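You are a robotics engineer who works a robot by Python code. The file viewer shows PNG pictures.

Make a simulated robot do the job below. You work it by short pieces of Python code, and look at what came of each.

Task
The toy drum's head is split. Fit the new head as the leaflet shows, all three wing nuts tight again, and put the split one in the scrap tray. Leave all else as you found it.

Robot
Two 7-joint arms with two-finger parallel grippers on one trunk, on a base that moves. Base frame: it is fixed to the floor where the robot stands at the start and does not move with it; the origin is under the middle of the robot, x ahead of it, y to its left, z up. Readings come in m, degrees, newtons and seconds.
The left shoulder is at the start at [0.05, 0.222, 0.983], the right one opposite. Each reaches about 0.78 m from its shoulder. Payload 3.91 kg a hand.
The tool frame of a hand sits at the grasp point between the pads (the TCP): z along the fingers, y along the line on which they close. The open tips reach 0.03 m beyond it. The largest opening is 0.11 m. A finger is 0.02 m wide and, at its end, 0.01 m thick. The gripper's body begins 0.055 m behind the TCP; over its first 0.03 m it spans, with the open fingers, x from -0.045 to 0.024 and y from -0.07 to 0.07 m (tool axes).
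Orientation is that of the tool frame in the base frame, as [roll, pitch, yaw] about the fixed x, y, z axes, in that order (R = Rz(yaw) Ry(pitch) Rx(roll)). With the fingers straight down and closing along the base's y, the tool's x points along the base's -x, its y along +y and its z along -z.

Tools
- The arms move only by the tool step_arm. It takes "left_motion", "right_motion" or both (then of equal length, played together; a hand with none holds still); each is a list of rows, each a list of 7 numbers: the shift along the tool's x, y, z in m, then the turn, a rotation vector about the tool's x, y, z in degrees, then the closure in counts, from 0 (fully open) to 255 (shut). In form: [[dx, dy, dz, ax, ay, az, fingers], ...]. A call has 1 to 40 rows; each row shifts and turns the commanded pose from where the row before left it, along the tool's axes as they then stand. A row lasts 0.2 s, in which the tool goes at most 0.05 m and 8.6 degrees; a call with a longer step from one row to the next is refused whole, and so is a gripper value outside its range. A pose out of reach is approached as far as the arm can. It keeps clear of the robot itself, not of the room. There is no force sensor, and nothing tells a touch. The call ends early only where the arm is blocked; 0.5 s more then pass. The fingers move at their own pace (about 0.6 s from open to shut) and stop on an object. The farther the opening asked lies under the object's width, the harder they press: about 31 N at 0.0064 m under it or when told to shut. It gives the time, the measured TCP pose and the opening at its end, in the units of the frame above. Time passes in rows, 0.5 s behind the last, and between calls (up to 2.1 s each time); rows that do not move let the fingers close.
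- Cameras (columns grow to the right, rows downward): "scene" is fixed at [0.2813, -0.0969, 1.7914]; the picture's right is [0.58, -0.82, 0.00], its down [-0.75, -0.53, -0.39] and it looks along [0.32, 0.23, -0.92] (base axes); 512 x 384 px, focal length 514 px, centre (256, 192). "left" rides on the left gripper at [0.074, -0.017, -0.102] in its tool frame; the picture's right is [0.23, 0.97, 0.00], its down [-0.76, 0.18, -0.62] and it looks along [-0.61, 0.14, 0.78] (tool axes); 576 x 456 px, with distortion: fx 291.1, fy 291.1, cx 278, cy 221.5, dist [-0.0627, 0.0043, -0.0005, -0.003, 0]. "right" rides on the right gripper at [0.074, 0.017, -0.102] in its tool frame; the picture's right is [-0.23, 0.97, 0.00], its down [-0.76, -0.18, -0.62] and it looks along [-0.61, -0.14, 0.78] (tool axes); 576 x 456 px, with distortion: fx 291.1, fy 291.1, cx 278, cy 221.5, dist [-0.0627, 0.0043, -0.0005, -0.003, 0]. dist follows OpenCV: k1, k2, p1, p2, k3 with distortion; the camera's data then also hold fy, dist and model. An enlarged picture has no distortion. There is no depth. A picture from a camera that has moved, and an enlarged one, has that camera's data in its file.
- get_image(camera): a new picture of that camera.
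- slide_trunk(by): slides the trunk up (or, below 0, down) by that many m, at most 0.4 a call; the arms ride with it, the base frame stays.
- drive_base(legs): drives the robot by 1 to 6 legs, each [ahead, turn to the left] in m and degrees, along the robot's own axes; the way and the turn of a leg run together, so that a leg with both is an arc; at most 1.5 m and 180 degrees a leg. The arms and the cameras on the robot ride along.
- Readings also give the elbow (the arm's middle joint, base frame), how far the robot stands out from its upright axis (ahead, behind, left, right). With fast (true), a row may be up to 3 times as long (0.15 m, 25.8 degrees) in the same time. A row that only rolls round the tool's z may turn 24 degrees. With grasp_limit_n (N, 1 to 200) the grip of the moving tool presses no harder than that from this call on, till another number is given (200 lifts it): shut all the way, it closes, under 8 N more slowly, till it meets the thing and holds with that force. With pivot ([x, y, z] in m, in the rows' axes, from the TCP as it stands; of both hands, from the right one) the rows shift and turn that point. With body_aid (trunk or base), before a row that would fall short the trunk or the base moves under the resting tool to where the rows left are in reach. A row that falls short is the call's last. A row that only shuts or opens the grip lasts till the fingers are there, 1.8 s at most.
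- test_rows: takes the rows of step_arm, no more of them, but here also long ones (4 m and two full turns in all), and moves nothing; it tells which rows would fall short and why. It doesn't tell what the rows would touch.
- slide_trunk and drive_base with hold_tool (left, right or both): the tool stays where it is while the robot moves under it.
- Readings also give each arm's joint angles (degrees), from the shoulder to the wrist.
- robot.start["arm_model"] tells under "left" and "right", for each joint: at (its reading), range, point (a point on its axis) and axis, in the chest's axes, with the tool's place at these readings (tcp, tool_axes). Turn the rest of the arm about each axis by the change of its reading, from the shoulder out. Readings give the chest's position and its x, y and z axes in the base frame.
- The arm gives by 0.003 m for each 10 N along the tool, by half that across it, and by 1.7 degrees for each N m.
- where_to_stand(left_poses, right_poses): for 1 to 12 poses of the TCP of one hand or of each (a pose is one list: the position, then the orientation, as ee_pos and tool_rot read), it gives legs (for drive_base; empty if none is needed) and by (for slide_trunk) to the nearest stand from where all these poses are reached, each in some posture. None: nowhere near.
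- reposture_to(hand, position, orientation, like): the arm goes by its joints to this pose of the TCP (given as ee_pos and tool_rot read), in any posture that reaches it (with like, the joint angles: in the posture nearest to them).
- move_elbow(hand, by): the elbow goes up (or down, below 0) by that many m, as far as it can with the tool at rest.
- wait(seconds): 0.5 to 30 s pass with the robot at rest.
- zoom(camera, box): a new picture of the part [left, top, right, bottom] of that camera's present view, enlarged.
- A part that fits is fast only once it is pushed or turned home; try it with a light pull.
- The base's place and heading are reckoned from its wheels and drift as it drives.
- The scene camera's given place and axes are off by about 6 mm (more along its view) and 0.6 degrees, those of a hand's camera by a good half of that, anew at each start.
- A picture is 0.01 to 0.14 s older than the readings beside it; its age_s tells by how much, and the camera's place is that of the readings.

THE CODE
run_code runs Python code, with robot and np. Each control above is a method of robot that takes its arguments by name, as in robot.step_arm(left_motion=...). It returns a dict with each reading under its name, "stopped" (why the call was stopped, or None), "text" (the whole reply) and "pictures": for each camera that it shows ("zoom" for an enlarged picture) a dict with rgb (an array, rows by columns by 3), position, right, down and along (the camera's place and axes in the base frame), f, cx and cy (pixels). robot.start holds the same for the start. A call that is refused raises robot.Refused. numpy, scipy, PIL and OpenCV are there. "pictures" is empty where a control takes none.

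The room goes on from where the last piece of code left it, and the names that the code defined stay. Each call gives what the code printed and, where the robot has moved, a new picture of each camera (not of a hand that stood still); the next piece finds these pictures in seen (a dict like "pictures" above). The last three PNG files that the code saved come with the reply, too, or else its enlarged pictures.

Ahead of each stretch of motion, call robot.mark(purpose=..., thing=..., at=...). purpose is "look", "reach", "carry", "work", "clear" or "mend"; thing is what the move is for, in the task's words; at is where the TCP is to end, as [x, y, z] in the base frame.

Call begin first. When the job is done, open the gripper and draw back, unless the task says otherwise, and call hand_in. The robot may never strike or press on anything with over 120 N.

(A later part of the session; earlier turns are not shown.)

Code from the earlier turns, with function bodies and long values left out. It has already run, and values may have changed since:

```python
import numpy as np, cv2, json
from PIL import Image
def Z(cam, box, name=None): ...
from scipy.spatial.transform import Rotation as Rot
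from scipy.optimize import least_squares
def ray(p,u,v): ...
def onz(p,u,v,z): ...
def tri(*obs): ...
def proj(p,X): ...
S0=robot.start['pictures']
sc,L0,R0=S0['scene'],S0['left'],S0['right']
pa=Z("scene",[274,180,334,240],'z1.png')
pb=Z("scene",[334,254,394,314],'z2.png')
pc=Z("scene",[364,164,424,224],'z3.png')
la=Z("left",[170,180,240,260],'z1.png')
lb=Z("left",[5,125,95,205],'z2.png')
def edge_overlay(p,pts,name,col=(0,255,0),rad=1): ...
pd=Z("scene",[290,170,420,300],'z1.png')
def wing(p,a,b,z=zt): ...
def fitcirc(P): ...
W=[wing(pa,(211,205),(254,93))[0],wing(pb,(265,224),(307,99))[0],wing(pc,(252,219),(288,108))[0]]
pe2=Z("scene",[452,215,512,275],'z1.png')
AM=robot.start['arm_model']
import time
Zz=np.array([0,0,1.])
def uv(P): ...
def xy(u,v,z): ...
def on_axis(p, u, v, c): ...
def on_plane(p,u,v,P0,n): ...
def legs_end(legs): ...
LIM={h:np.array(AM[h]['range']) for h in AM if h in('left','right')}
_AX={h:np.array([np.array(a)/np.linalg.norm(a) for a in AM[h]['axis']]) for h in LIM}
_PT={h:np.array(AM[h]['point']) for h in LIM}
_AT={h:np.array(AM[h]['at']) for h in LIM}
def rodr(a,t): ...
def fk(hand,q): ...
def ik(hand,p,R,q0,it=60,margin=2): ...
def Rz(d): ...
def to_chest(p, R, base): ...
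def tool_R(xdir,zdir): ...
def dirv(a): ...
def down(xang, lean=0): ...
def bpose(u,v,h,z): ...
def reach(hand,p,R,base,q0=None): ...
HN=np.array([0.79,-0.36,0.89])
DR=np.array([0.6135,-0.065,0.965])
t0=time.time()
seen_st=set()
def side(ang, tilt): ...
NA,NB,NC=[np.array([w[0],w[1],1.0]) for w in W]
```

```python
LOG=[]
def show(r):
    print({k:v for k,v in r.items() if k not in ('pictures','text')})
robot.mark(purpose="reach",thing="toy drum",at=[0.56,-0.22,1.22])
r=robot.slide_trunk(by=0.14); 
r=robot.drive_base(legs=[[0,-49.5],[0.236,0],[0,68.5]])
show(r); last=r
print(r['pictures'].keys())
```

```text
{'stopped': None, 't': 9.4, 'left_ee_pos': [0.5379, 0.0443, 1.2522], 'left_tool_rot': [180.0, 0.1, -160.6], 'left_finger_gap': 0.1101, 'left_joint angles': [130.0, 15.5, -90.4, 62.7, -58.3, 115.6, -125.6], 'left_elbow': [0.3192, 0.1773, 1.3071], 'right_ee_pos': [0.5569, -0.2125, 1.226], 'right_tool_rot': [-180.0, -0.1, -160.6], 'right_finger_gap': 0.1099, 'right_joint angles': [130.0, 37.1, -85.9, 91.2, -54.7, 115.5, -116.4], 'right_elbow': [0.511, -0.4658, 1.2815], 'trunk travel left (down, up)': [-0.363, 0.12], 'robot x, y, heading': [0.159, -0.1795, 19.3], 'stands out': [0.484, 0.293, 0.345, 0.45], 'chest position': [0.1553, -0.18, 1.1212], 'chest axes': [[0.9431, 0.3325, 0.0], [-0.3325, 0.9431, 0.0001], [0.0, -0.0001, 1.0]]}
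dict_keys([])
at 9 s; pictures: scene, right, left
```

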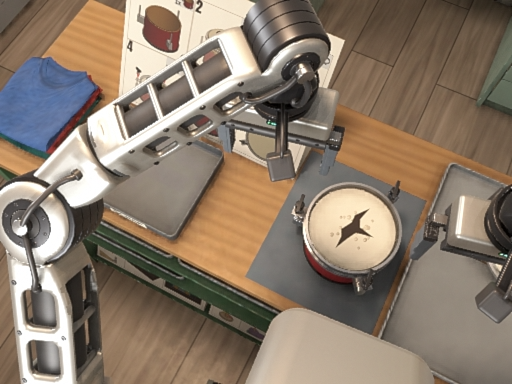

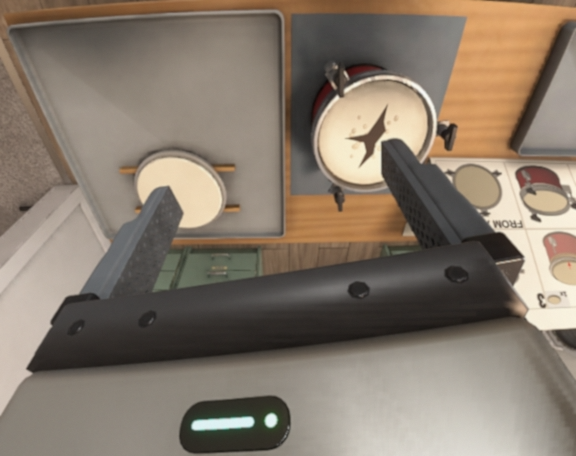

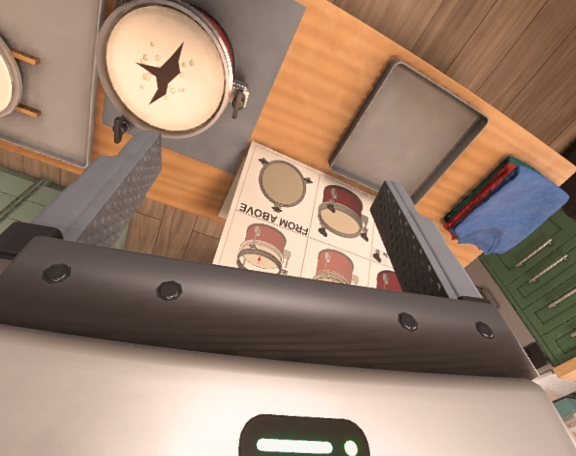

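```python
ST={'r':last}
def pose(hand,r=None):
    r=r or ST['r']; return np.array(r[hand+'_ee_pos']),Rot.from_euler('xyz',r[hand+'_tool_rot'],degrees=True).as_matrix()
S1p=dict(seen)
r1=Z("right",[295,50,475,215],'z1.png')
l1=Z("left",[85,0,265,150],'z2.png')
r2=Z("right",[105,135,255,245],'z3.png')
print({a:b for a,b in r1.items() if a!='rgb'}); print({a:b for a,b in S1p['right'].items() if a!='rgb'})
```

```text
{'position': array([ 0.4825, -0.2226,  1.3288]), 'right': array([-0.1097,  0.994 ,  0.0015]), 'down': array([0.7774, 0.0849, 0.6233]), 'along': array([ 0.6194,  0.0695, -0.782 ]), 'f': 755.0, 'cx': -6.2, 'cy': 471.1, 'age_s': 0.028}
{'position': array([ 0.4825, -0.2226,  1.3288]), 'right': array([-0.1097,  0.994 ,  0.0015]), 'down': array([0.7774, 0.0849, 0.6233]), 'along': array([ 0.6194,  0.0695, -0.782 ]), 'f': 291.1, 'cx': 278.0, 'cy': 221.5, 'fy': 291.1, 'dist': array([-0.0627,  0.0043, -0.0005, -0.003 ,  0.    ]), 'model': 'radial', 'age_s': 0.028}
at 9 s; pictures: z1.png, z2.png, z3.png
```

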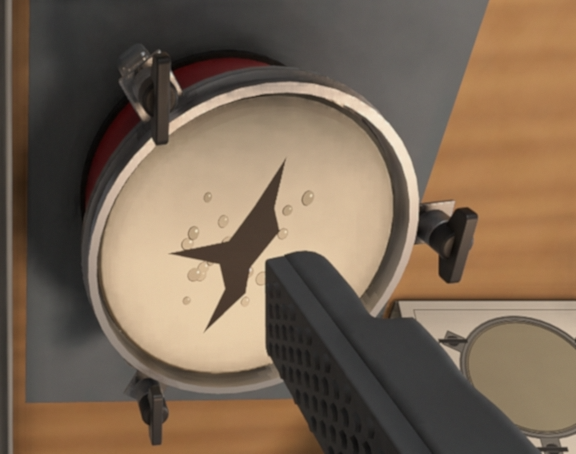

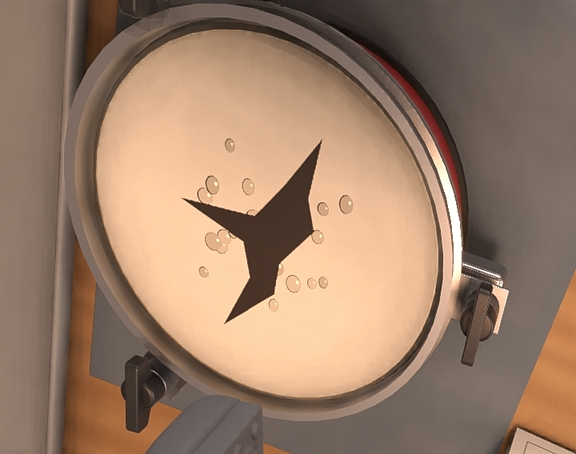

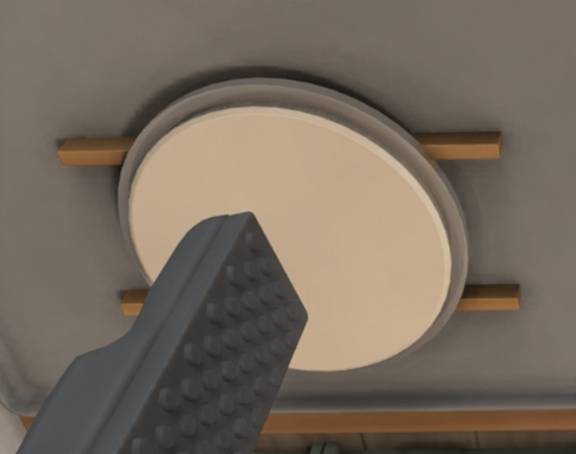

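```python
OBS=[]  # (cam, epoch, pic, pid, u, v, sigma)
def ob(cam,ep,p,sig=1.5,**pts):
    for k,(u,v) in pts.items(): OBS.append((cam,ep,p,k,u,v,sig))
ob('scene',None,pd,1.0,K1=(198,231),K2=(300,113),K3=(311,199),b1=(187,190),b2=(266,230),b3=(307,150))
ob('right',1,r1,1.0,K1=(286,156),K2=(204,333),K3=(167,253),b1=(308,198),b2=(208,197),b3=(186,300))
ob('left',1,l1,1.0,K1=(323,138),K2=(224,325),K3=(181,198),b1=(346,204),b2=(230,145),b3=(204,272))
ob('scene',None,pa,3,An=(211,205),Af=(254,93)); ob('scene',None,pb,3,Bn=(265,224),Bf=(307,99)); ob('scene',None,pc,3,Cn=(252,219),Cf=(288,108),mfr=(465,237))
ob('left',0,la,4,An=(208,269),Af=(236,402)); ob('left',0,lb,4,Bn=(92,196),Bf=(198,368))
ob('right',1,r1,2,An=(471,218),Af=(455,280),Bn=(163,56),Bf=(162,141),Cn=(157,400),Cf=(156,442),mfr=(26,402))
ob('left',1,l1,2,An=(483,295),Af=(468,363),Cn=(131,365),Cf=(133,430),mfr=(90,376))
ob('scene',None,sc,1,mnl=(247,274),mnr=(372,333),leaf=(293,179))
ob('left',0,L0,1,mnl=(243,88),mnr=(32,74),leaf=(243,232)); ob('right',0,R0,1,mnl=(465,125),mnr=(275,184))
ob('right',1,S1p['right'],1,mnl=(467,17),mnr=(291,14)); ob('left',1,S1p['left'],1,mnl=(304,7),leaf=(252,142))
ob('right',1,r1,2,leaf=(398,301))
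ob('scene',None,pe2,2,s1n=(228,241),s1f=(235,220)); ob('right',1,r2,1.5,s1n=(501,143),s1f=(500,157))
CAL={'scene':np.zeros(6),'left':np.zeros(6),'right':np.zeros(6)}; EP={}; CUR=1; PTS={}
def corr(p,cam,ep=None,cal=None,eps=None):
    cal=CAL if cal is None else cal; eps=EP if eps is None else eps
    M=np.c_[p['right'],p['down'],p['along']]; u_,_,vt=np.linalg.svd(M); M=u_@vt
    d=cal[cam]; o=np.array(p['position'])+M@d[:3]; M=M@Rot.from_rotvec(d[3:]).as_matrix()
    if ep is not None and ep in eps:
        e=eps[ep]; B=Rz(np.degrees(e[2])); c=np.array([0.6,-0.1,0]); o=B@(o-c)+c+np.array([e[0],e[1],0]); M=B@M
    q=dict(p); q.update(position=o,right=M[:,0],down=M[:,1],along=M[:,2]); return q
def BA(ref=1,verbose=True,extra=None,obs=None):
    global CAL,EP,PTS
    obs=OBS if obs is None else obs
    ids=sorted({o[3] for o in obs}); ids=[k for k in ids if sum(o[3]==k for o in obs)>=2]
    obs=[o for o in obs if o[3] in ids]
    eps=sorted({o[1] for o in obs if o[1] is not None and o[1]!=ref})
    X0=[PTS[k] if k in PTS else tri(*[(corr(o[2],o[0],o[1]),o[4],o[5]) for o in obs if o[3]==k])[0] for k in ids]
    cams=['scene','left','right']
    x0=np.r_[np.concatenate([CAL[c] for c in cams]),np.concatenate([EP.get(e,np.zeros(3)) for e in eps]) if eps else [],np.ravel(X0)]
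    groups={}
    for i,o in enumerate(obs): groups.setdefault(id(o[2]),[]).append(o)
    def unpack(x):
        cal={c:x[6*i:6*i+6] for i,c in enumerate(cams)}; ee={e:x[18+3*i:21+3*i] for i,e in enumerate(eps)}
        P=dict(zip(ids,x[18+3*len(eps):].reshape(-1,3))); return cal,ee,P
    def res(x,det=False):
        cal,ee,P=unpack(x); out=[];D=[]
        for g in groups.values():
            q=corr(g[0][2],g[0][0],g[0][1],cal,ee)
            e=proj(q,[P[o[3]] for o in g])-np.array([[o[4],o[5]] for o in g])
            out.append((e/np.array([[o[6]] for o in g])).ravel())
            if det: D+=[(o[0],o[1],o[3],ei.round(1),o[6]) for o,ei in zip(g,e)]
        if det: return D
        for c in cams:
            s=1 if c=='scene' else 0.55
            out.append(cal[c]/(s*np.array([0.005,0.005,0.008,0.008,0.008,0.008])))
        for e in eps: out.append(ee[e]/np.array([0.015,0.015,0.03]))
        if extra: out.append(np.ravel(extra(cal,ee,P)))
        return np.concatenate(out)
    s=least_squares(res,x0,loss='soft_l1',f_scale=2,x_scale=0.001)
    CAL,EP,P=unpack(s.x); PTS.update(P)
    if verbose:
        print('cost',s.cost,len(s.fun))
        for c in cams: print(c,CAL[c][:3]*1000,np.degrees(CAL[c][3:]))
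        for e in EP: print('ep',e,EP[e][:2]*1000,np.degrees(EP[e][2]))
        for d in res(s.x,True):
            if np.abs(d[3]).max()>2*d[4]: print('  big',d)
    return s
BA()
for k,v in PTS.items(): print(k,v)
```

```text
cost 29.66024476272827 137
scene [ 7.1191 -2.3235 -8.3789] [-0.0867  0.0898  0.4034]
left [ 0.5038 -0.1643  3.9236] [-0.0253  0.0529  0.1731]
right [ 0.6641 -1.1288 -2.7856] [-0.2335 -0.0118 -0.3223]
ep 0 [ 3.0711 -3.0834] -0.07088442032946624
  big ('scene', None, 'mnl', array([-0.4,  2.1]), 1)
  big ('scene', None, 'mnr', array([-1.9,  5.2]), 1)
Af [0.6162 0.0269 0.9729]
An [0.5849 0.0194 0.9704]
Bf [ 0.5676 -0.1371  0.9737]
Bn [ 0.5347 -0.1445  0.9728]
Cf [ 0.7351 -0.0972  0.9707]
Cn [ 0.7005 -0.105   0.9736]
K1 [ 0.5747 -0.0675  0.9432]
K2 [ 0.6737 -0.0799  0.944 ]
K3 [ 0.6302 -0.1126  0.9428]
b1 [ 0.5928 -0.0494  0.944 ]
b2 [ 0.5982 -0.1     0.9439]
b3 [ 0.6555 -0.0952  0.9428]
leaf [0.6824 0.0811 0.8504]
mfr [ 0.7967 -0.1625  0.8453]
mnl [0.4655 0.045  0.8493]
mnr [ 0.4994 -0.2021  0.8469]
s1f [ 0.7368 -0.2701  0.877 ]
s1n [ 0.7253 -0.2694  0.8855]
at 9 s; pictures: none, as the robot has not moved
```

```python
def tool2w(hand,pts,r=None):
    p,R=pose(hand,r); return p+np.atleast_2d(pts)@R.T
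def tipc(g): return np.array([[sx*0.01,sy*g/2,0.03] for sy in(-1,1) for sx in (1,-1)])
def mosaic(ims,name,cols=2):
    ims=[np.array(i) for i in ims]; h=max(i.shape[0] for i in ims); w=max(i.shape[1] for i in ims)
    rows=(len(ims)+cols-1)//cols; M=np.zeros((h*rows,w*cols,3),np.uint8)
    for k,i in enumerate(ims): M[(k//cols)*h:(k//cols)*h+i.shape[0],(k%cols)*w:(k%cols)*w+i.shape[1]]=i
    Image.fromarray(M).save(name)
def draw(p,pts,col=(0,255,0),rad=2,im=None):
    im=np.ascontiguousarray(p['rgb']).copy() if im is None else im
    for u,v in proj(p,pts):
        if np.isfinite(u) and abs(u)<5000 and abs(v)<5000: cv2.circle(im,(int(round(u)),int(round(v))),rad,col,-1)
    return im
fl1=Z("left",[110,115,200,190]); fl2=Z("left",[345,160,435,235]); fr1=Z("right",[125,165,215,240]); fr2=Z("right",[355,120,445,195])
mosaic([draw(fl1,tool2w('left',tipc(0.11))),draw(fl2,tool2w('left',tipc(0.11)))],'z1.png')
mosaic([draw(fr1,tool2w('right',tipc(0.11))),draw(fr2,tool2w('right',tipc(0.11)))],'z2.png')
for p,h in((fl1,'left'),(fl2,'left'),(fr1,'right'),(fr2,'right')): print(proj(p,tool2w(h,tipc(0.11))).round(0).tolist())
for h in ('left','right'):
    p,R=pose(h); c=S1p[h]; print(R.T@(c['position']-p),R.T@c['right'],R.T@c['down'],R.T@c['along'])
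    p,R=pose(h,robot.start); c=S0[h]; print(R.T@(c['position']-p),R.T@c['right'],R.T@c['down'],R.T@c['along'])
```

```text
[[392.0, 119.0], [391.0, 336.0], [1657.0, 392.0], [1563.0, 569.0]]
[[-1023.0, -153.0], [-1024.0, 67.0], [255.0, 123.0], [160.0, 301.0]]
[[321.0, 92.0], [415.0, 271.0], [1611.0, -185.0], [1609.0, 36.0]]
[[-1042.0, 365.0], [-951.0, 540.0], [215.0, 96.0], [213.0, 310.0]]
[ 0.0724 -0.0179 -0.1026] [0.2277 0.9737 0.    ] [-0.762   0.1783 -0.6226] [-0.6062  0.1417  0.7827]
[ 0.0725 -0.018  -0.1016] [ 0.228   0.9736 -0.0012] [-0.7616  0.1775 -0.6232] [-0.6066  0.143   0.782 ]
[ 0.0737  0.0152 -0.1027] [-0.2267  0.974  -0.0019] [-0.7604 -0.1781 -0.6246] [-0.6087 -0.1402  0.7809]
[ 0.073   0.0172 -0.1026] [-0.2273  0.9738 -0.0005] [-0.7619 -0.1781 -0.6226] [-0.6065 -0.1411  0.7824]
at 9 s; pictures: z1.png, z2.png
```

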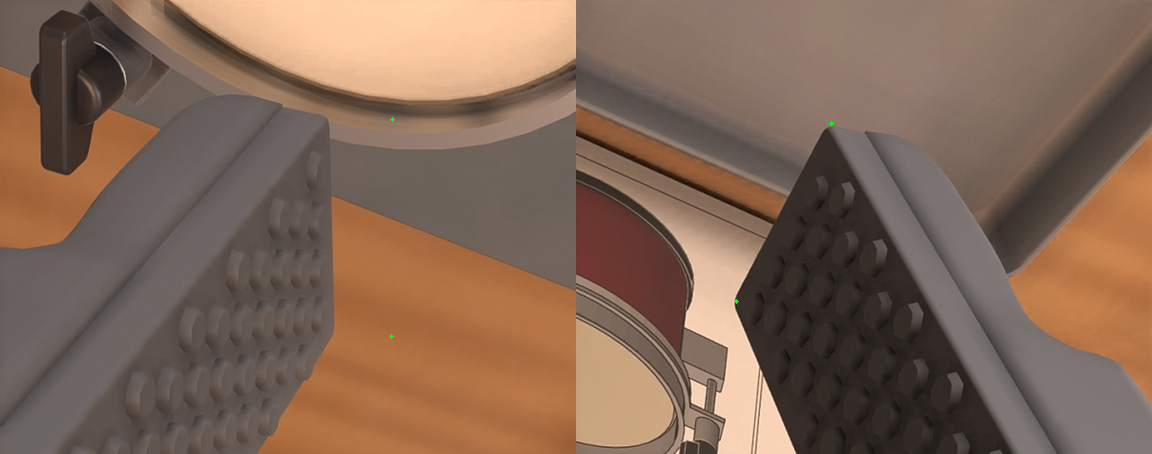

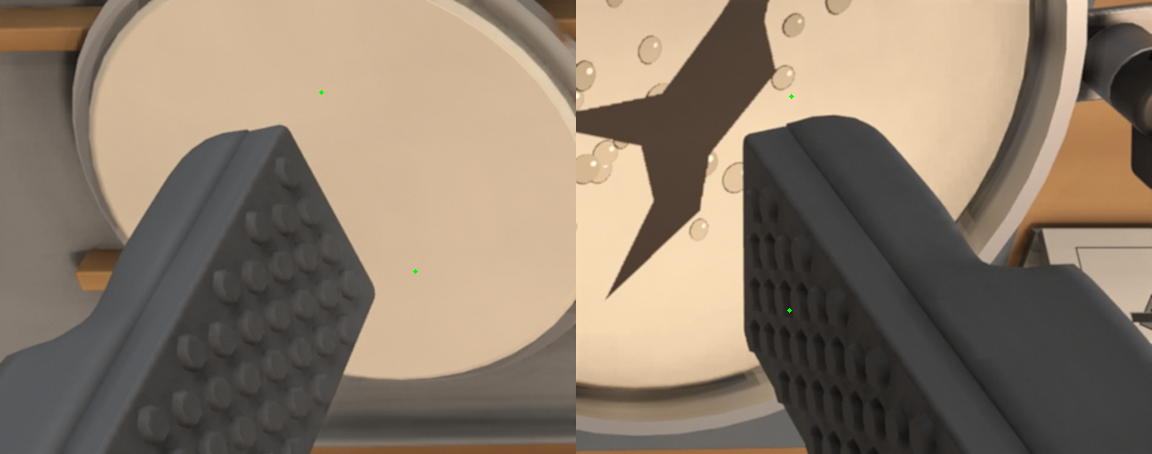

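```python
g=robot.get_image(camera='right'); show(g); print(g['text']); print({a:b for a,b in g['pictures']['right'].items() if a!='rgb'})
t=robot.test_rows(right_motion=[[0,0,0.01,0,0,0,0]]); print(t)
def chest(r=None):
    r=r or ST['r']; return np.array(r['chest position']),np.array(r['chest axes']).T
def fkw(hand,r=None):
    r=r or ST['r']; c,B=chest(r); p,R,_,_=fk(hand,r[hand+'_joint angles']); return c+B@p,B@R
for r in (robot.start,last):
  for h in ('left','right'):
    p,R=fkw(h,r); print(h,p,pose(h,r)[0],Rot.from_matrix(R).as_euler('xyz',degrees=True))
```

```text
{'stopped': None, 'taken': ''}
taken
{'position': array([ 0.4825, -0.2226,  1.3288]), 'right': array([-0.1097,  0.994 ,  0.0015]), 'down': array([0.7774, 0.0849, 0.6233]), 'along': array([ 0.6194,  0.0695, -0.782 ]), 'f': 291.1, 'cx': 278.0, 'cy': 221.5, 'fy': 291.1, 'dist': array([-0.0627,  0.0043, -0.0005, -0.003 ,  0.    ]), 'model': 'radial', 'age_s': 0.028}
{'stopped': None, 'text': 'every row is in reach', 'every row is in reach': '', 'pictures': {}}
left [0.4361 0.0846 1.1122] [0.4361 0.0845 1.1123] [-179.9888   -0.0023 -179.9733]
right [ 0.3681 -0.1655  1.086 ] [ 0.3686 -0.1655  1.0868] [179.9999  -0.0355 179.9727]
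left [0.5384 0.045  1.2528] [0.5379 0.0443 1.2522] [ 179.9883   -0.0013 -160.622 ]
right [ 0.5575 -0.213   1.2271] [ 0.5569 -0.2125  1.226 ] [ 179.997     0.0251 -160.6432]
at 9 s; pictures: scene
```

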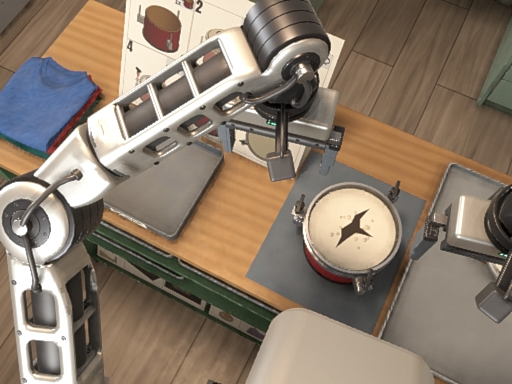

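```python
def orth(M): u_,_,vt=np.linalg.svd(M); return u_@vt
MOUNT={'left':(np.array([0.0732,-0.0172,-0.1024]),orth(np.c_[[0.2274,0.9738,0],[-0.7615,0.178,-0.623],[-0.607,0.1415,0.782]])),
       'right':(np.array([0.0732,0.0172,-0.1024]),orth(np.c_[[-0.2274,0.9738,0],[-0.7615,-0.178,-0.623],[-0.607,-0.1415,0.782]]))}
def fused(hand,pic,r=None):
    p,R=pose(hand,r); t,Mm=MOUNT[hand]
    Rc=orth(np.c_[pic['right'],pic['down'],pic['along']])@Mm.T
    Rf=orth(R+Rc); pc_=np.array(pic['position'])-Rf@t
    if np.linalg.norm(pc_-p)>0.004: print('WARN fused mismatch',hand,pc_-p)
    return (p+pc_)/2,Rf
def setpose(hand,pic,r=None):
    p,R=fused(hand,pic,r); t,Mm=MOUNT[hand]; M=R@Mm
    pic.update(position=p+R@t,right=M[:,0],down=M[:,1],along=M[:,2],tcp=p,tR=R); return pic
for p in (L0,la,lb): setpose('left',p,robot.start)
setpose('right',R0,robot.start)
for p in (S1p['left'],l1,fl1,fl2): setpose('left',p)
for p in (S1p['right'],r1,r2,fr1,fr2): setpose('right',p)
def Z(cam, box, name=None):
    p=robot.zoom(camera=cam, box=[int(round(b)) for b in box])['pictures']['zoom']; p=dict(p)
    if cam!='scene': setpose(cam,p)
    if name: Image.fromarray(p['rgb']).save(name)
    return p
TIPS=[('left',fl1,[0.01,-0.055,0.03],329,117),('left',fl1,[-0.01,-0.055,0.03],334,333),('left',fl2,[0.01,0.055,0.03],255,126),('left',fl2,[-0.01,0.055,0.03],159,303),
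      ('right',fr1,[0.01,-0.055,0.03],285,124),('right',fr1,[-0.01,-0.055,0.03],376,294),('right',fr2,[0.01,0.055,0.03],168,136),('right',fr2,[-0.01,0.055,0.03],169,343)]
def tipres(cal,ee,P):
    return np.concatenate([(proj(corr(p,h,None,cal,ee),p['tcp']+p['tR']@np.array(x))[0]-[u,v])/5 for h,p,x,u,v in TIPS])
OBS[:]=[o for o in OBS if not(o[0]=='scene' and o[3]=='mnr')]
BA(extra=tipres)
print(tipres(CAL,EP,PTS)*5)
for k,v in PTS.items(): print(k,v)
```

```text
cost 23.484811417407897 151
scene [ 5.7183 -0.8624 -3.7549] [-0.0248  0.0937  0.3902]
left [ 1.0988 -0.4666  6.4316] [0.0492 0.1112 0.2545]
right [ 1.9423 -3.0076 -1.1081] [-0.2898 -0.0049 -0.2218]
ep 0 [ 2.0599 -2.6466] -0.26318216731832367
  big ('scene', None, 'mnl', array([-0.7,  2.1]), 1)
[ 0.8747 -5.8818  0.7318  6.0115  0.1118 -3.5169 -2.2933  4.971  -1.2296
 -3.0431  3.3288  2.7689 -0.6069 -2.0001 -0.451   1.3485]
Af [0.6157 0.0285 0.9711]
An [0.5845 0.021  0.9685]
Bf [ 0.5669 -0.1352  0.9717]
Bn [ 0.534  -0.1425  0.9708]
Cf [ 0.7343 -0.0954  0.9686]
Cn [ 0.6998 -0.1031  0.9716]
K1 [ 0.5741 -0.0656  0.9415]
K2 [ 0.673  -0.0781  0.942 ]
K3 [ 0.6295 -0.1107  0.9409]
b1 [ 0.5922 -0.0476  0.9422]
b2 [ 0.5975 -0.0982  0.9421]
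b3 [ 0.6548 -0.0934  0.9409]
leaf [0.6818 0.0826 0.8487]
mfr [ 0.7959 -0.1605  0.8431]
mnl [0.4652 0.0469 0.8476]
mnr [ 0.4976 -0.1998  0.8448]
s1f [ 0.7388 -0.2687  0.8694]
s1n [ 0.7274 -0.268   0.8779]
at 9 s; pictures: none, as the robot has not moved
```

```python
from scipy.spatial.transform import Slerp
CMD={h:[S1p[h]['tcp'].copy(),S1p[h]['tR'].copy(),0] for h in ('left','right')}
def cnt(g): return float(np.clip(255*(1-g/0.11),0,255))
def sample_path(start,wps,blend=0.03,N=400):
    # start,wps: (p,R,c). Polyline with rounded corners; returns dense samples
    W_=[start]+list(wps); P=[];Q=[];C=[]
    for a,b in zip(W_[:-1],W_[1:]):
        rv=Rot.from_matrix(b[1]@a[1].T).as_rotvec()
        n=max(2,int(max(np.linalg.norm(b[0]-a[0])/0.001,np.degrees(np.linalg.norm(rv))/0.2)))
        s=np.arange(n)/n
        P.append(a[0]+np.outer(s,b[0]-a[0])); Q.append((Rot.from_rotvec(np.outer(s,rv))*Rot.from_matrix(a[1])).as_matrix()); C.append(a[2]+s*(b[2]-a[2]))
    P=np.vstack(P+[W_[-1][0][None]]);Q=np.concatenate(Q+[W_[-1][1][None]]);C=np.r_[np.concatenate(C),W_[-1][2]]
    k=int(blend/0.001/2)
    if k>0 and len(wps)>1:
        n=len(P); P2=P.copy();Q2=Q.copy()
        for i in range(n):
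            kk=min(k,i,n-1-i); P2[i]=P[i-kk:i+kk+1].mean(0); Q2[i]=orth(Q[i-kk:i+kk+1].mean(0))
        P,Q=P2,Q2
    return P,Q,C
def path_cost(P,Q,v,w,wz=20):
    dp=np.linalg.norm(np.diff(P,axis=0),axis=1)
    rv=np.degrees(Rot.from_matrix(np.einsum('nji,njk->nik',Q[:-1],Q[1:])).as_rotvec())
    return np.r_[0,np.cumsum(np.maximum(np.maximum(dp/v,np.linalg.norm(rv,axis=1)/w),1e-9))]
def ease(n,ramp=3):
    v=np.array([min(1,(i+0.7)/ramp,(n-1-i+0.5)/ramp) for i in range(n)]); return np.cumsum(v)/v.sum(), v.sum()
def n_for(T,ramp=3):
    n=1
    while ease(n,ramp)[1]<T: n+=1
    return n
def to_rows(start,poses):
    rows=[];p,R=start[0],start[1]
    for p2,R2,c in poses:
        rows.append([*map(float,R.T@(p2-p)),*map(float,Rot.from_matrix(R.T@R2).as_rotvec(degrees=True)),float(np.clip(round(c),0,255))]); p,R=p2,R2
    return rows
def plan(left=None,right=None,v=0.04,w=8.0,blend=0.04,ramp=3,nmin=1):
    D={}
    for h,wps in (('left',left),('right',right)):
        if wps is None: continue
        wps=[(np.array(a,float),b,c) for a,b,c in wps]
        P,Q,C=sample_path(CMD[h],wps,blend); D[h]=(P,Q,C,path_cost(P,Q,v,w))
    n=max(nmin,n_for(max(d[3][-1] for d in D.values()),ramp)); s,_=ease(n,ramp); out={}
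    for h,(P,Q,C,T) in D.items():
        idx=np.interp(s*T[-1],T,np.arange(len(T))); poses=[]
        for x in idx:
            i=min(int(x),len(T)-2); f=x-i
            poses.append((P[i]*(1-f)+P[i+1]*f,orth(Q[i]*(1-f)+Q[i+1]*f),C[i]*(1-f)+C[i+1]*f))
        out[h]=poses
    return out
def test(pl):
    return robot.test_rows(**{h+'_motion':to_rows(CMD[h],p)[:40] for h,p in pl.items()})['text']
def err(h):
    p,R=pose(h); return (p-CMD[h][0])*1000, Rot.from_matrix(R@CMD[h][1].T).as_rotvec(degrees=True)
def go(pl,quiet=False,**kw):
    n=len(next(iter(pl.values())))
    for a in range(0,n,40):
        r=robot.step_arm(**{h+'_motion':to_rows(CMD[h],p[a:a+40]) for h,p in pl.items()},**kw)
        for h,p in pl.items(): e=p[a:a+40][-1]; CMD[h]=[e[0].copy(),e[1].copy(),round(e[2])]
        ST['r']=r; LOG.append({k:v for k,v in r.items() if k!='pictures'})
        if r['stopped']: print('STOPPED',r['stopped'],r['text']); break
    if not quiet:
        print('t',r['t'],'rows',n,'chest',r['chest position'])
        for h in ('left','right'):
            e=err(h); print(' ',h,r[h+'_ee_pos'],r[h+'_tool_rot'],'gap',r[h+'_finger_gap'],'err mm',e[0].round(1),'deg',e[1].round(2),'q',r[h+'_joint angles'])
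    return r
def nuts_from_pts():
    N={k:(PTS[k+'n']+PTS[k+'f'])/2 for k in 'ABC'}; c,R,_=fitcirc(list(N.values())); return N,c,R
N,DCn,RN=nuts_from_pts(); print(N,DCn,RN)
aA=np.degrees(np.arctan2(*(N['A'][:2]-DCn)[::-1])); print(aA)
RL=side(aA,12)
lug=np.r_[N['A'][:2],0.896]           # middle of the lug under stud A
tcpL=lug-dirv(aA)*0.008-RL[:,2]*0.03   # tips 8 mm past the stud
preL=tcpL-RL[:,2]*0.055
hovA=np.r_[N['A'][:2],1.045]
pR0,RR0,_=CMD['right']
pl=plan(left=[(preL+[-0.02,0.03,0.06],RL,cnt(0.05)),(preL,RL,cnt(0.05))],
        right=[((pR0+hovA)/2+[0,-0.03,0.01],down(106),cnt(0.07)),(hovA,down(13.5),cnt(0.035))])
print(len(pl['left']),test(pl))
```

```text
{'A': array([0.6001, 0.0247, 0.9698]), 'B': array([ 0.5505, -0.1388,  0.9712]), 'C': array([ 0.717 , -0.0992,  0.9701])} [ 0.6224 -0.0713] 0.098650259919645
103.08006759806666
27 every row is in reach
at 9 s; pictures: scene
```

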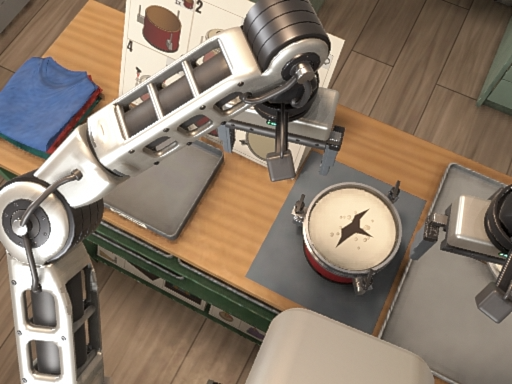

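```python
robot.mark(purpose="reach",thing="left wing nut (right hand) and drum lug (left hand, to steady the drum)",at=hovA.round(3).tolist())
r=go(pl)
```

```text
t 15.2 rows 27 chest [0.1552, -0.1798, 1.1211]
  left [0.5847, 0.0985, 0.9139] [-179.5, -78.1, -77.3] gap 0.0502 err mm [1.6 0.6 0.2] deg [-0.07 -0.12  0.11] q [75.9, 43.5, -99.8, 70.1, -6.9, 65.5, -108.8]
  right [0.6001, 0.0269, 1.0457] [179.8, 0.3, 13.7] gap 0.0351 err mm [0.  2.2 0.7] deg [-0.26  0.24  0.2 ] q [123.4, -7.1, -124.3, 59.8, -41.4, 79.8, 57.4]
at 15 s; pictures: scene, right, left
```

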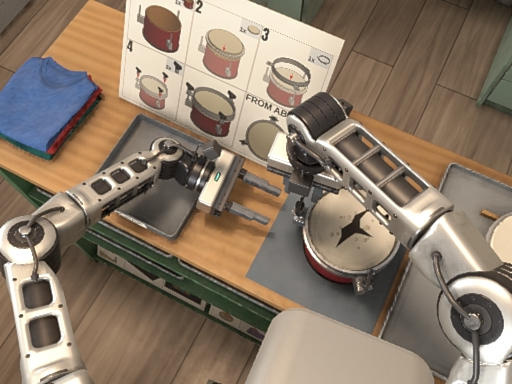

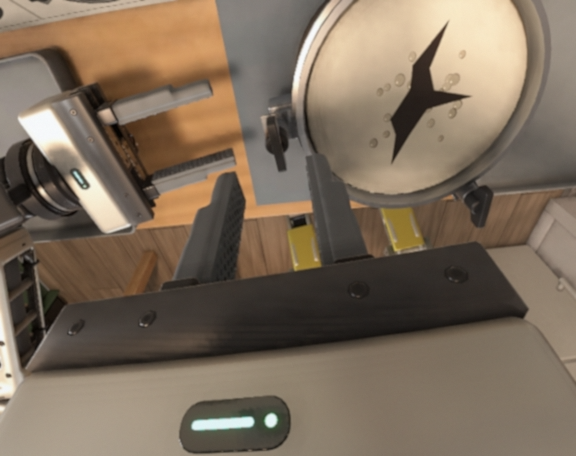

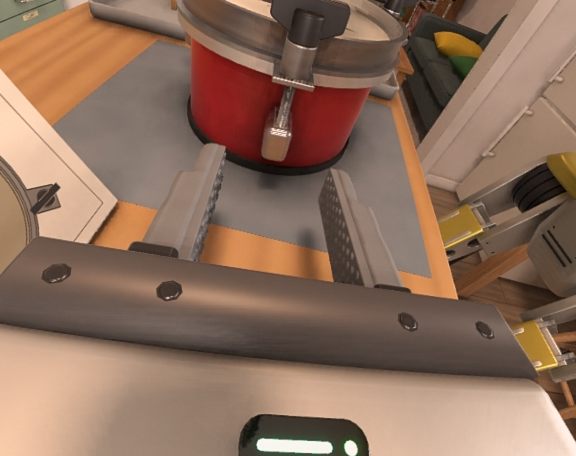

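```python
def snap():
    o={}
    for h in ('left','right','scene'):
        p=dict(robot.get_image(camera=h)['pictures'][h])
        if h!='scene': setpose(h,p)
        o[h]=p
    return o
S2p=snap()
r3=Z("right",[370,10,490,170],'z1.png')
r4=Z("right",[235,95,335,185],'z2.png')
l3=Z("left",[215,0,385,170],'z3.png')
```

```text
at 15 s; pictures: z1.png, z2.png, z3.png
```

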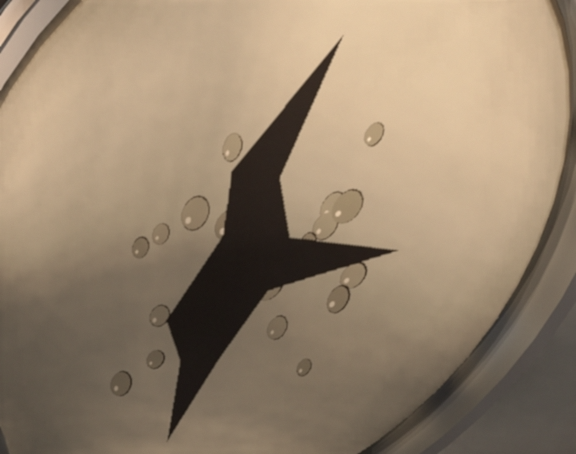

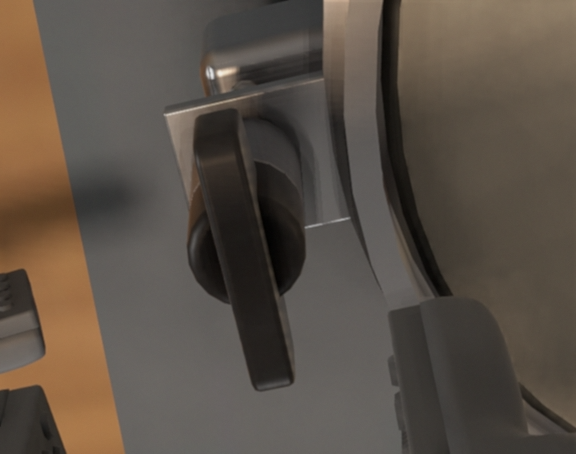

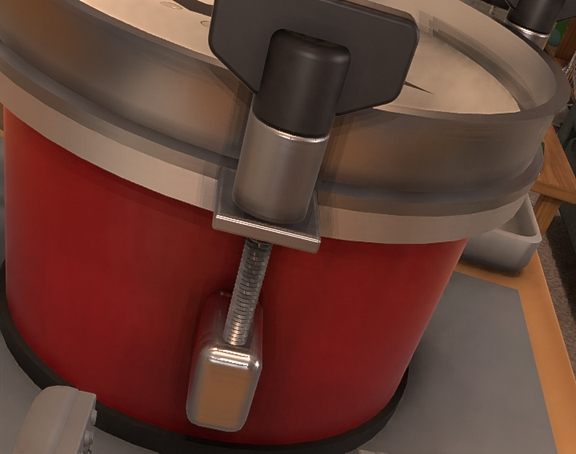

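```python
r5=Z("right",[435,160,515,235],'z1.png')
r6=Z("right",[160,65,280,215],'z2.png')
r7=Z("right",[270,185,440,285],'z3.png')
```

```text
at 15 s; pictures: z1.png, z2.png, z3.png
```

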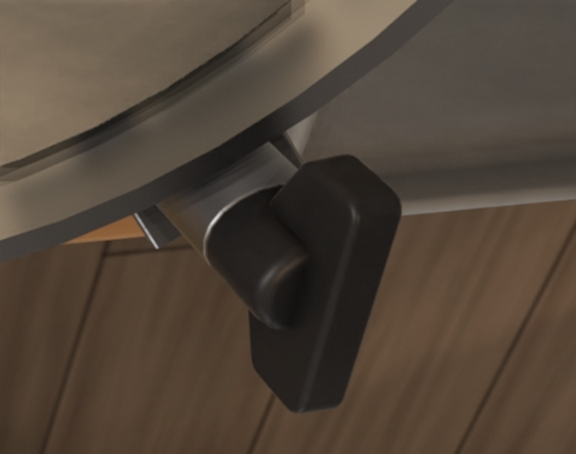

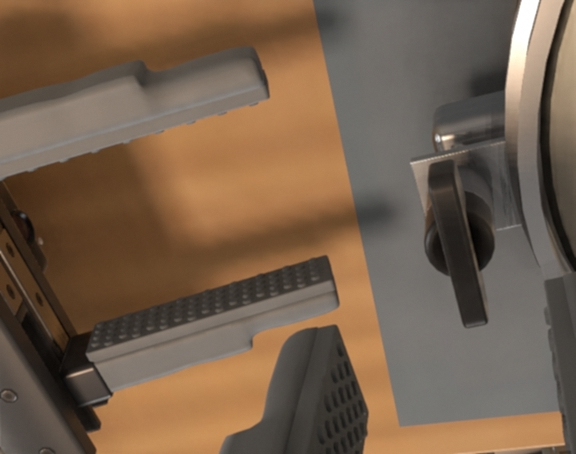

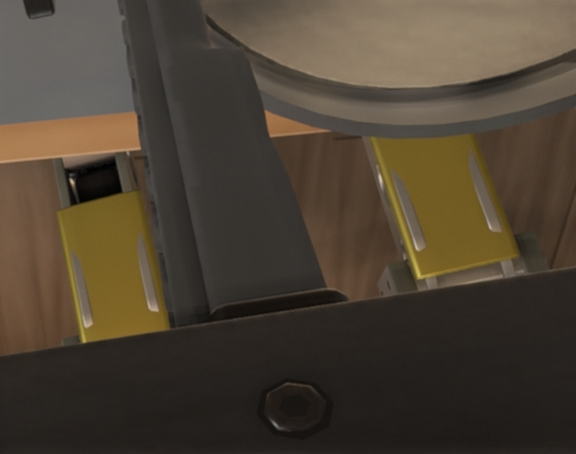

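```python
ob('right',1,r3,2,K2=(343,35),K3=(399,251),K1=(167,441),b1=(121,383),b2=(304,367),b3=(374,134))
ob('right',1,r4,4,Af=(216,146),An=(274,386),eAf=(166,113))
ob('right',1,r5,5,Bf=(377,213),Bn=(320,410))
ob('left',1,l3,2.5,eAf=(214,216),eAn=(320,240),K1=(433,92))
ob('left',0,la,3,eAn=(296,186),eAf=(311,267)); ob('scene',None,pa,2,eAn=(178,217)); ob('left',1,l1,1.5,eAn=(509,290),eAf=(502,334))
ob('right',1,r6,2,mnl=(399,426))
ob('left',1,S2p['left'],1,mnl=(431,277),mfl=(48,128)) if False else ob('left',1,S2p['left'],1,mnl=(431,277))
Lt,LR=S2p['left']['tcp'],S2p['left']['tR']
XT=[('right',r6,Lt+LR@np.array([0.01,0.0251,0.03]),333,280),('right',r6,Lt+LR@np.array([-0.01,0.0251,0.03]),327,256),('right',r6,Lt+LR@np.array([0.01,-0.0251,0.03]),269,98)]
def extra(cal,ee,P):
    return np.r_[tipres(cal,ee,P),np.concatenate([(proj(corr(p,h,None,cal,ee),X)[0]-[u,v])/5 for h,p,X,u,v in XT])]
BA(extra=extra)
print((extra(CAL,EP,PTS)*5).round(0))
for k,v in PTS.items(): print(k,v)
N,DCn,RN=nuts_from_pts(); print(N,DCn,RN)
```

```text
cost 42.94809513649459 199
scene [ 7.233  -1.1034 -1.7436] [0.033  0.0417 0.6086]
left [ 2.0875 -0.553   6.0437] [-0.0939 -0.1948  0.3931]
right [ 1.2435 -3.2013 -1.6734] [-0.3712  0.1954 -0.0024]
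ep 0 [ 3.7505 -2.6243] -0.36466130488711285
  big ('left', 1, 'An', array([ 1.9, -4.2]), 2)
  big ('left', 1, 'eAf', array([-5. ,  0.1]), 1.5)
[-1. -5.  0.  6. -3. -8. -4.  0.  1. -0.  6.  5. -3. -2. -2.  0. -6. -2.
 -6. -4. -5.  2.]
Af [0.6157 0.0281 0.9739]
An [0.5833 0.0205 0.9735]
Bf [ 0.5664 -0.1344  0.9744]
Bn [ 0.5339 -0.142   0.9736]
Cf [ 0.7321 -0.0955  0.973 ]
Cn [ 0.698  -0.1031  0.9756]
K1 [ 0.5736 -0.0654  0.9457]
K2 [ 0.6717 -0.0779  0.9459]
K3 [ 0.628  -0.1103  0.9455]
b1 [ 0.5917 -0.0475  0.9455]
b2 [ 0.5969 -0.0978  0.9454]
b3 [ 0.6533 -0.0931  0.9451]
leaf [0.6801 0.081  0.8555]
mfr [ 0.7917 -0.1598  0.851 ]
mnl [0.4662 0.0477 0.8506]
mnr [ 0.4975 -0.1982  0.8485]
s1f [ 0.734  -0.2665  0.8782]
s1n [ 0.7227 -0.2657  0.8864]
eAf [0.6078 0.0361 0.9391]
eAn [0.5868 0.0311 0.9392]
{'A': array([0.5995, 0.0243, 0.9737]), 'B': array([ 0.5501, -0.1382,  0.974 ]), 'C': array([ 0.7151, -0.0993,  0.9743])} [ 0.6214 -0.0711] 0.09784905135460784
at 15 s; pictures: none, as the robot has not moved
```

```python
def C_(p,cam,ep=1): return corr(p,cam,ep if cam!='scene' else None)
l3c=C_(l3,'left'); r4c=C_(r4,'right')
def on_cyl(p,u,v,c,R,far=False):
    o,d=ray(p,u,v); a=d[:2]@d[:2]; b=2*(o[:2]-c[:2])@d[:2]; cc=(o[:2]-c[:2])@(o[:2]-c[:2])-R*R; D=b*b-4*a*cc
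    if D<0: return None
    return o+d*(-b+(1 if far else -1)*np.sqrt(D))/(2*a)
def circ(c,R,z,n=180): a=np.linspace(0,2*np.pi,n,endpoint=False); return np.c_[c[0]+R*np.cos(a),c[1]+R*np.sin(a),np.full(n,z)]
def fit_circle3(obs,c0,R0_,z0,fixz=False):
    def res(x):
        z=z0 if fixz else x[3]
        return np.array([np.linalg.norm(onz(p,u,v,z)[:2]-x[:2])-x[2] for p,pts in obs for u,v in pts])*1000
    s=least_squares(res,np.r_[c0[:2],R0_] if fixz else np.r_[c0[:2],R0_,z0],x_scale=0.001); return s.x,s.fun.round(1)
# hoop top, outer edge
obsH=[(C_(r1,'right'),[(250,82),(350,98),(400,160),(420,225),(400,290),(220,394),(130,360),(95,300),(92,235),(125,165)]),
      (C_(l1,'left'),[(205,13),(300,45),(400,150),(450,260),(440,345),(380,405),(300,421),(200,385),(110,290),(65,160),(80,75)]),
      (l3c,[(400,115),(470,120),(530,116),(567,85),(150,63),(60,28)])]
print(fit_circle3(obsH,DCn,0.083,0.957))
aA=np.degrees(np.arctan2(*(N['A'][:2]-DCn)[::-1])); rA=dirv(aA); tA=dirv(aA+90); print(aA)
for nm,q in dict(stud0L=(226,340),stud0R=(250,344),stud1L=(245,243),stud1R=(271,246),ringL=(251,115),ringR=(331,136),baseL=(233,197),baseR=(311,213),hubL=(272,36),hubR=(351,54)).items(): print(nm,on_axis(l3c,*q,N['A']))
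for nm,q in dict(tl=(198,356),tr=(261,366),bl=(186,420),br=(247,430)).items():
    P=on_plane(l3c,*q,N['A']+rA*0.0075,rA); print(nm,(P-N['A'])@tA,P[2])
for nm,q in dict(rim_top=(150,168),rim_bot=(150,204),rim_top2=(400,215),rim_bot2=(400,243),hoop_top=(150,63),hoop_fl=(400,190)).items(): print(nm,[on_cyl(l3c,*q,DCn,R)[2].round(4) for R in (0.082,0.084,0.086)])
print('shell sil',on_axis(l3c,4,140,DCn),on_axis(l3c,452,275,DCn),on_axis(l3c,420,345,DCn))
```

```text
(array([ 0.6244, -0.07  ,  0.0823,  0.9544]), array([ 4.2,  1.3, -2.3,  2.4,  3.5, -0.6, -2. , -1.4,  1.5,  2.6,  0.1,
       -3.4, -7.2, -0.7,  2. , -0.1, -1.5, -3.4, -3.6,  1.3,  3.7, -4.3,
       -4.3, -2.4,  3.7,  4.4,  6.3]))
102.92094000014141
stud0L (np.float64(0.9071231062487175), np.float64(0.0022939830415517806))
stud0R (np.float64(0.907851664330424), np.float64(0.003492427556140089))
stud1L (np.float64(0.9307786337294126), np.float64(0.0032649208239648145))
stud1R (np.float64(0.9317035071224715), np.float64(0.002287138373964638))
ringL (np.float64(0.9545926158156659), np.float64(0.007782127389195721))
ringR (np.float64(0.9551302058970655), np.float64(0.007900817498940735))
baseL (np.float64(0.9393298726047155), np.float64(0.007840589109186004))
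baseR (np.float64(0.9406836633589306), np.float64(0.008463322812476297))
hubL (np.float64(0.9673732813370063), np.float64(0.007106820837111604))
hubR (np.float64(0.9683059834839517), np.float64(0.007165607412008904))
tl -0.008371462619569852 0.9062180487191867
tr 0.006479346002973994 0.9072134399443308
bl -0.007943237648569294 0.8874343027900078
br 0.0076766774224464925 0.8882377405979367
rim_top [np.float64(0.9329), np.float64(0.9338), np.float64(0.9346)]
rim_bot [np.float64(0.9253), np.float64(0.9262), np.float64(0.9272)]
rim_top2 [np.float64(0.9355), np.float64(0.9364), np.float64(0.9373)]
rim_bot2 [np.float64(0.9288), np.float64(0.9298), np.float64(0.9308)]
hoop_top [np.float64(0.9525), np.float64(0.9531), np.float64(0.9538)]
hoop_fl [np.float64(0.9411), np.float64(0.9419), np.float64(0.9427)]
shell sil (np.float64(0.906778558992047), np.float64(0.07580733658801526)) (np.float64(0.9029811484435131), np.float64(0.07363211264545663)) (np.float64(0.8773452224851092), np.float64(0.07404555183218213))
at 15 s; pictures: none, as the robot has not moved
```

```python
def resync(h,S=None):
    p=(S or snap())[h]; CMD[h][0]=p['tcp'].copy(); CMD[h][1]=p['tR'].copy()
def hold(pl,n,**grips):
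    for h in pl:
        p,R,c=pl[h][-1]; pl[h]=pl[h]+[(p,R,grips.get(h,c))]*n
    return pl
resync('left',S2p); resync('right',S2p)
RL=side(aA,12)
tcpL=np.r_[N['A'][:2],0.897]-rA*0.008-tA*0.0004-RL[:,2]*0.03
ZG=0.992   # TCP height at a seated nut: tips 12 mm below its top
gA=np.r_[N['A'][:2],ZG]
pl=plan(left=[(tcpL,RL,cnt(0.034))],right=[(gA,down(13.2),cnt(0.032))],v=0.015)
pl=hold(pl,3,left=255)
print(test(pl))
robot.mark(purpose="reach",thing="left wing nut; the left hand steadies the drum by its lug",at=gA.round(3).tolist())
r=go(pl)
S3p=snap()
r8=Z("right",[215,110,355,260],'z1.png'); l4=Z("left",[190,0,390,200],'z2.png')
```

```text
every row is in reach
t 17.8 rows 10 chest [0.1554, -0.1798, 1.1211]
  left [0.5944, 0.0451, 0.9024] [-179.7, -78.1, -77.0] gap 0.0158 err mm [-0.7 -0.1 -0.8] deg [-0.08 -0.08  0.37] q [73.8, 39.3, -98.7, 73.7, -7.8, 57.4, -108.2]
  right [0.5984, 0.0254, 0.9917] [180.0, -0.1, 13.5] gap 0.032 err mm [-1.1  1.1 -0.3] deg [ 0.02 -0.1   0.3 ] q [119.7, -6.6, -126.6, 65.1, -44.2, 72.3, 60.1]
at 18 s; pictures: scene, right, left, z1.png, z2.png
```

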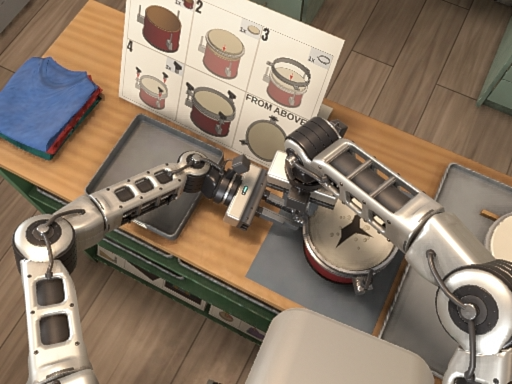

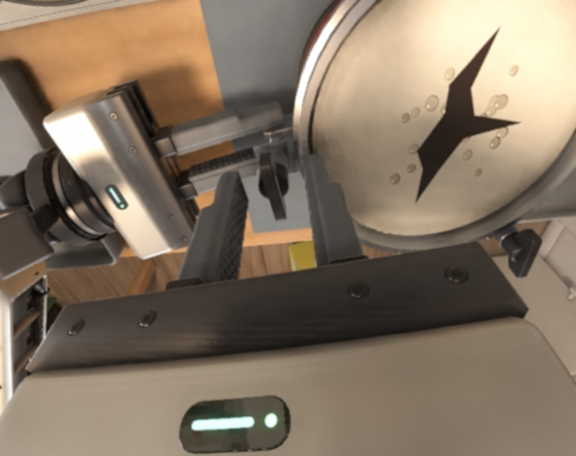

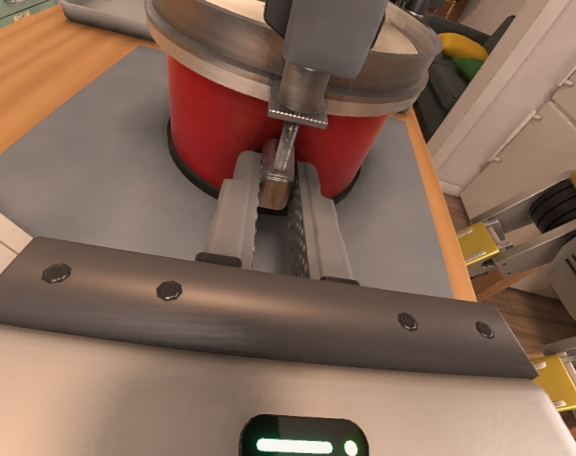

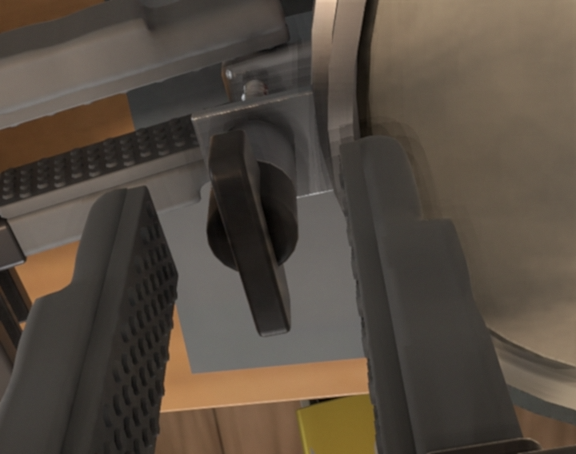

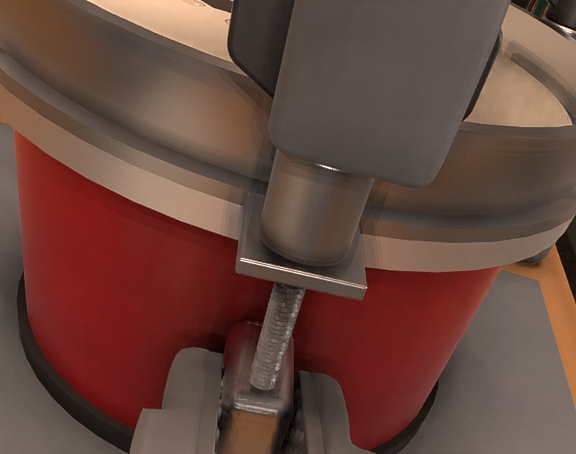

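```python
r8c=C_(r8,'right'); l4c=C_(l4,'left')
a=onz(r8c,228,171,0.974); b=onz(r8c,274,333,0.974); print(a,b,(a+b)/2,np.linalg.norm(a-b),np.degrees(np.arctan2(*(a-b)[1::-1])))
print('tcp',S3p['right']['tcp'], 'ear',onz(r8c,192,117,0.9391))
c=(a+b)/2
for nm,q in dict(stud0L=(251,380),stud0R=(277,386),stud1L=(274,286),stud1R=(305,291),baseL=(261,225),baseR=(355,245),midL=(273,160),midR=(374,185)).items():
    P=on_plane(l4c,*q,c,rA); print(nm,(P-c)@tA,P[2])
print('ear',tri((r8c,192,117),(l4c,238,259)), onz(l4c,238,259,0.9391),onz(l4c,366,287,0.9391))
tp=S3p['right']['tcp']; tR=S3p['right']['tR']
pts=[tp+tR@np.array([sx*0.01,-(0.016+dy),dz]) for sx in(-1,1) for dy in (0,0.01) for dz in (0.03,0.02,0.01)]
Image.fromarray(draw(l4c,pts)).save('z1.png')
print('K', [onz(C_(S3p['right'],'right'),*q,0.9455) for q in [(416,203),(499,27),(521,123)]])
```

```text
[0.6142 0.0284 0.974 ] [0.5827 0.021  0.974 ] [0.5984 0.0247 0.974 ] 0.03240354218095909 13.282911048276798
tcp [0.5991 0.0244 0.9916] ear [0.607  0.0364 0.9391]
stud0L -0.003242567487341117 0.9092800530439249
stud0R 0.0023091520901137846 0.9091110106277943
stud1L -0.003655412945688646 0.9312542051894857
stud1R 0.0019876748930179474 0.9316503228899157
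baseL -0.008358629223202928 0.9415982993740647
baseR 0.007804441058999279 0.942030236238739
midL -0.008791912196753092 0.9519593637125756
midR 0.007428494164500419 0.9520689291384257
ear (array([0.6074, 0.0364, 0.94  ]), [0.0, 0.0]) [0.6076 0.0347 0.9391] [0.5867 0.0294 0.9391]
K [array([ 0.574 , -0.0651,  0.9455]), array([ 0.6704, -0.0761,  0.9455]), array([ 0.6273, -0.1088,  0.9455])]
at 18 s; pictures: z1.png
```

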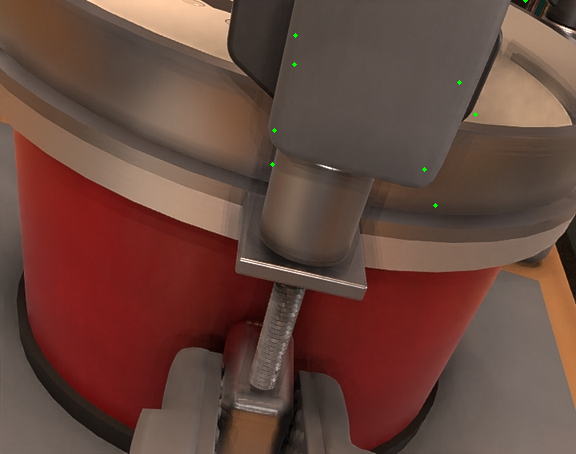

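```python
resync('right',S3p)
def yaw_of(R): return np.degrees(np.arctan2(R[1,0],R[0,0]))
def spin(deg,dz=0,c=None,to=None,step=20,ramp=2,start=None):
    p,R,c0=start or CMD['right']; c=c0 if c is None else c
    n=n_for(abs(deg)/step,ramp); s,_=ease(n,ramp); tgt=(p if to is None else np.r_[to[:2],p[2]])+np.array([0,0,dz])
    return [(p+(tgt-p)*f,Rz(deg*f)@R,c) for f in s]
for d in (220,230,240,260,300):
    print(d,robot.test_rows(right_motion=[[0,0,0,0,0,-20,255]]*(d//20)+[[0,0,0,0,0,-(d%20),255]])['text'])
st=(np.array([0.5988,0.0247,0.9917]),down(13.3),255)
pl={'right':[st,st]+spin(90,start=st,step=15)}
robot.mark(purpose="work",thing="left wing nut: unscrew",at=st[0].round(3).tolist())
r=go(pl)
S4p=snap()
r9=Z("right",[215,110,355,260],'z1.png'); l5=Z("left",[190,0,390,200],'z2.png')
```

```text
220 every row is in reach
230 every row is in reach
240 every row is in reach
260 right hand would fall short: row 13, 14 (row 13: joint 7 at its end (1 is at the shoulder); short by 0.0 m and 16.0 degrees; another posture of the arm reaches the last pose; with body_aid the robot looks for a place from which the rows are in reach)
300 right hand would fall short: row 13, 14, 15, 16 (row 13: joint 7 at its end (1 is at the shoulder); short by 0.0 m and 16.0 degrees; another posture of the arm reaches the last pose; with body_aid the robot looks for a place from which the rows are in reach)
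t 20.1 rows 10 chest [0.1552, -0.1796, 1.1211]
  left [0.5946, 0.0452, 0.9025] [-180.0, -78.1, -76.8] gap 0.0158 err mm [-0.5  0.  -0.7] deg [-0.1  -0.02  0.28] q [73.8, 39.2, -98.7, 73.5, -7.9, 57.6, -108.1]
  right [0.5979, 0.0249, 0.9925] [-179.9, -0.3, 103.1] gap 0.0141 err mm [-0.9  0.2  0.8] deg [ 0.27  0.17 -0.2 ] q [111.8, -2.0, -112.5, 64.9, -59.7, 79.6, -23.9]
at 20 s; pictures: scene, right, z1.png, z2.png
```

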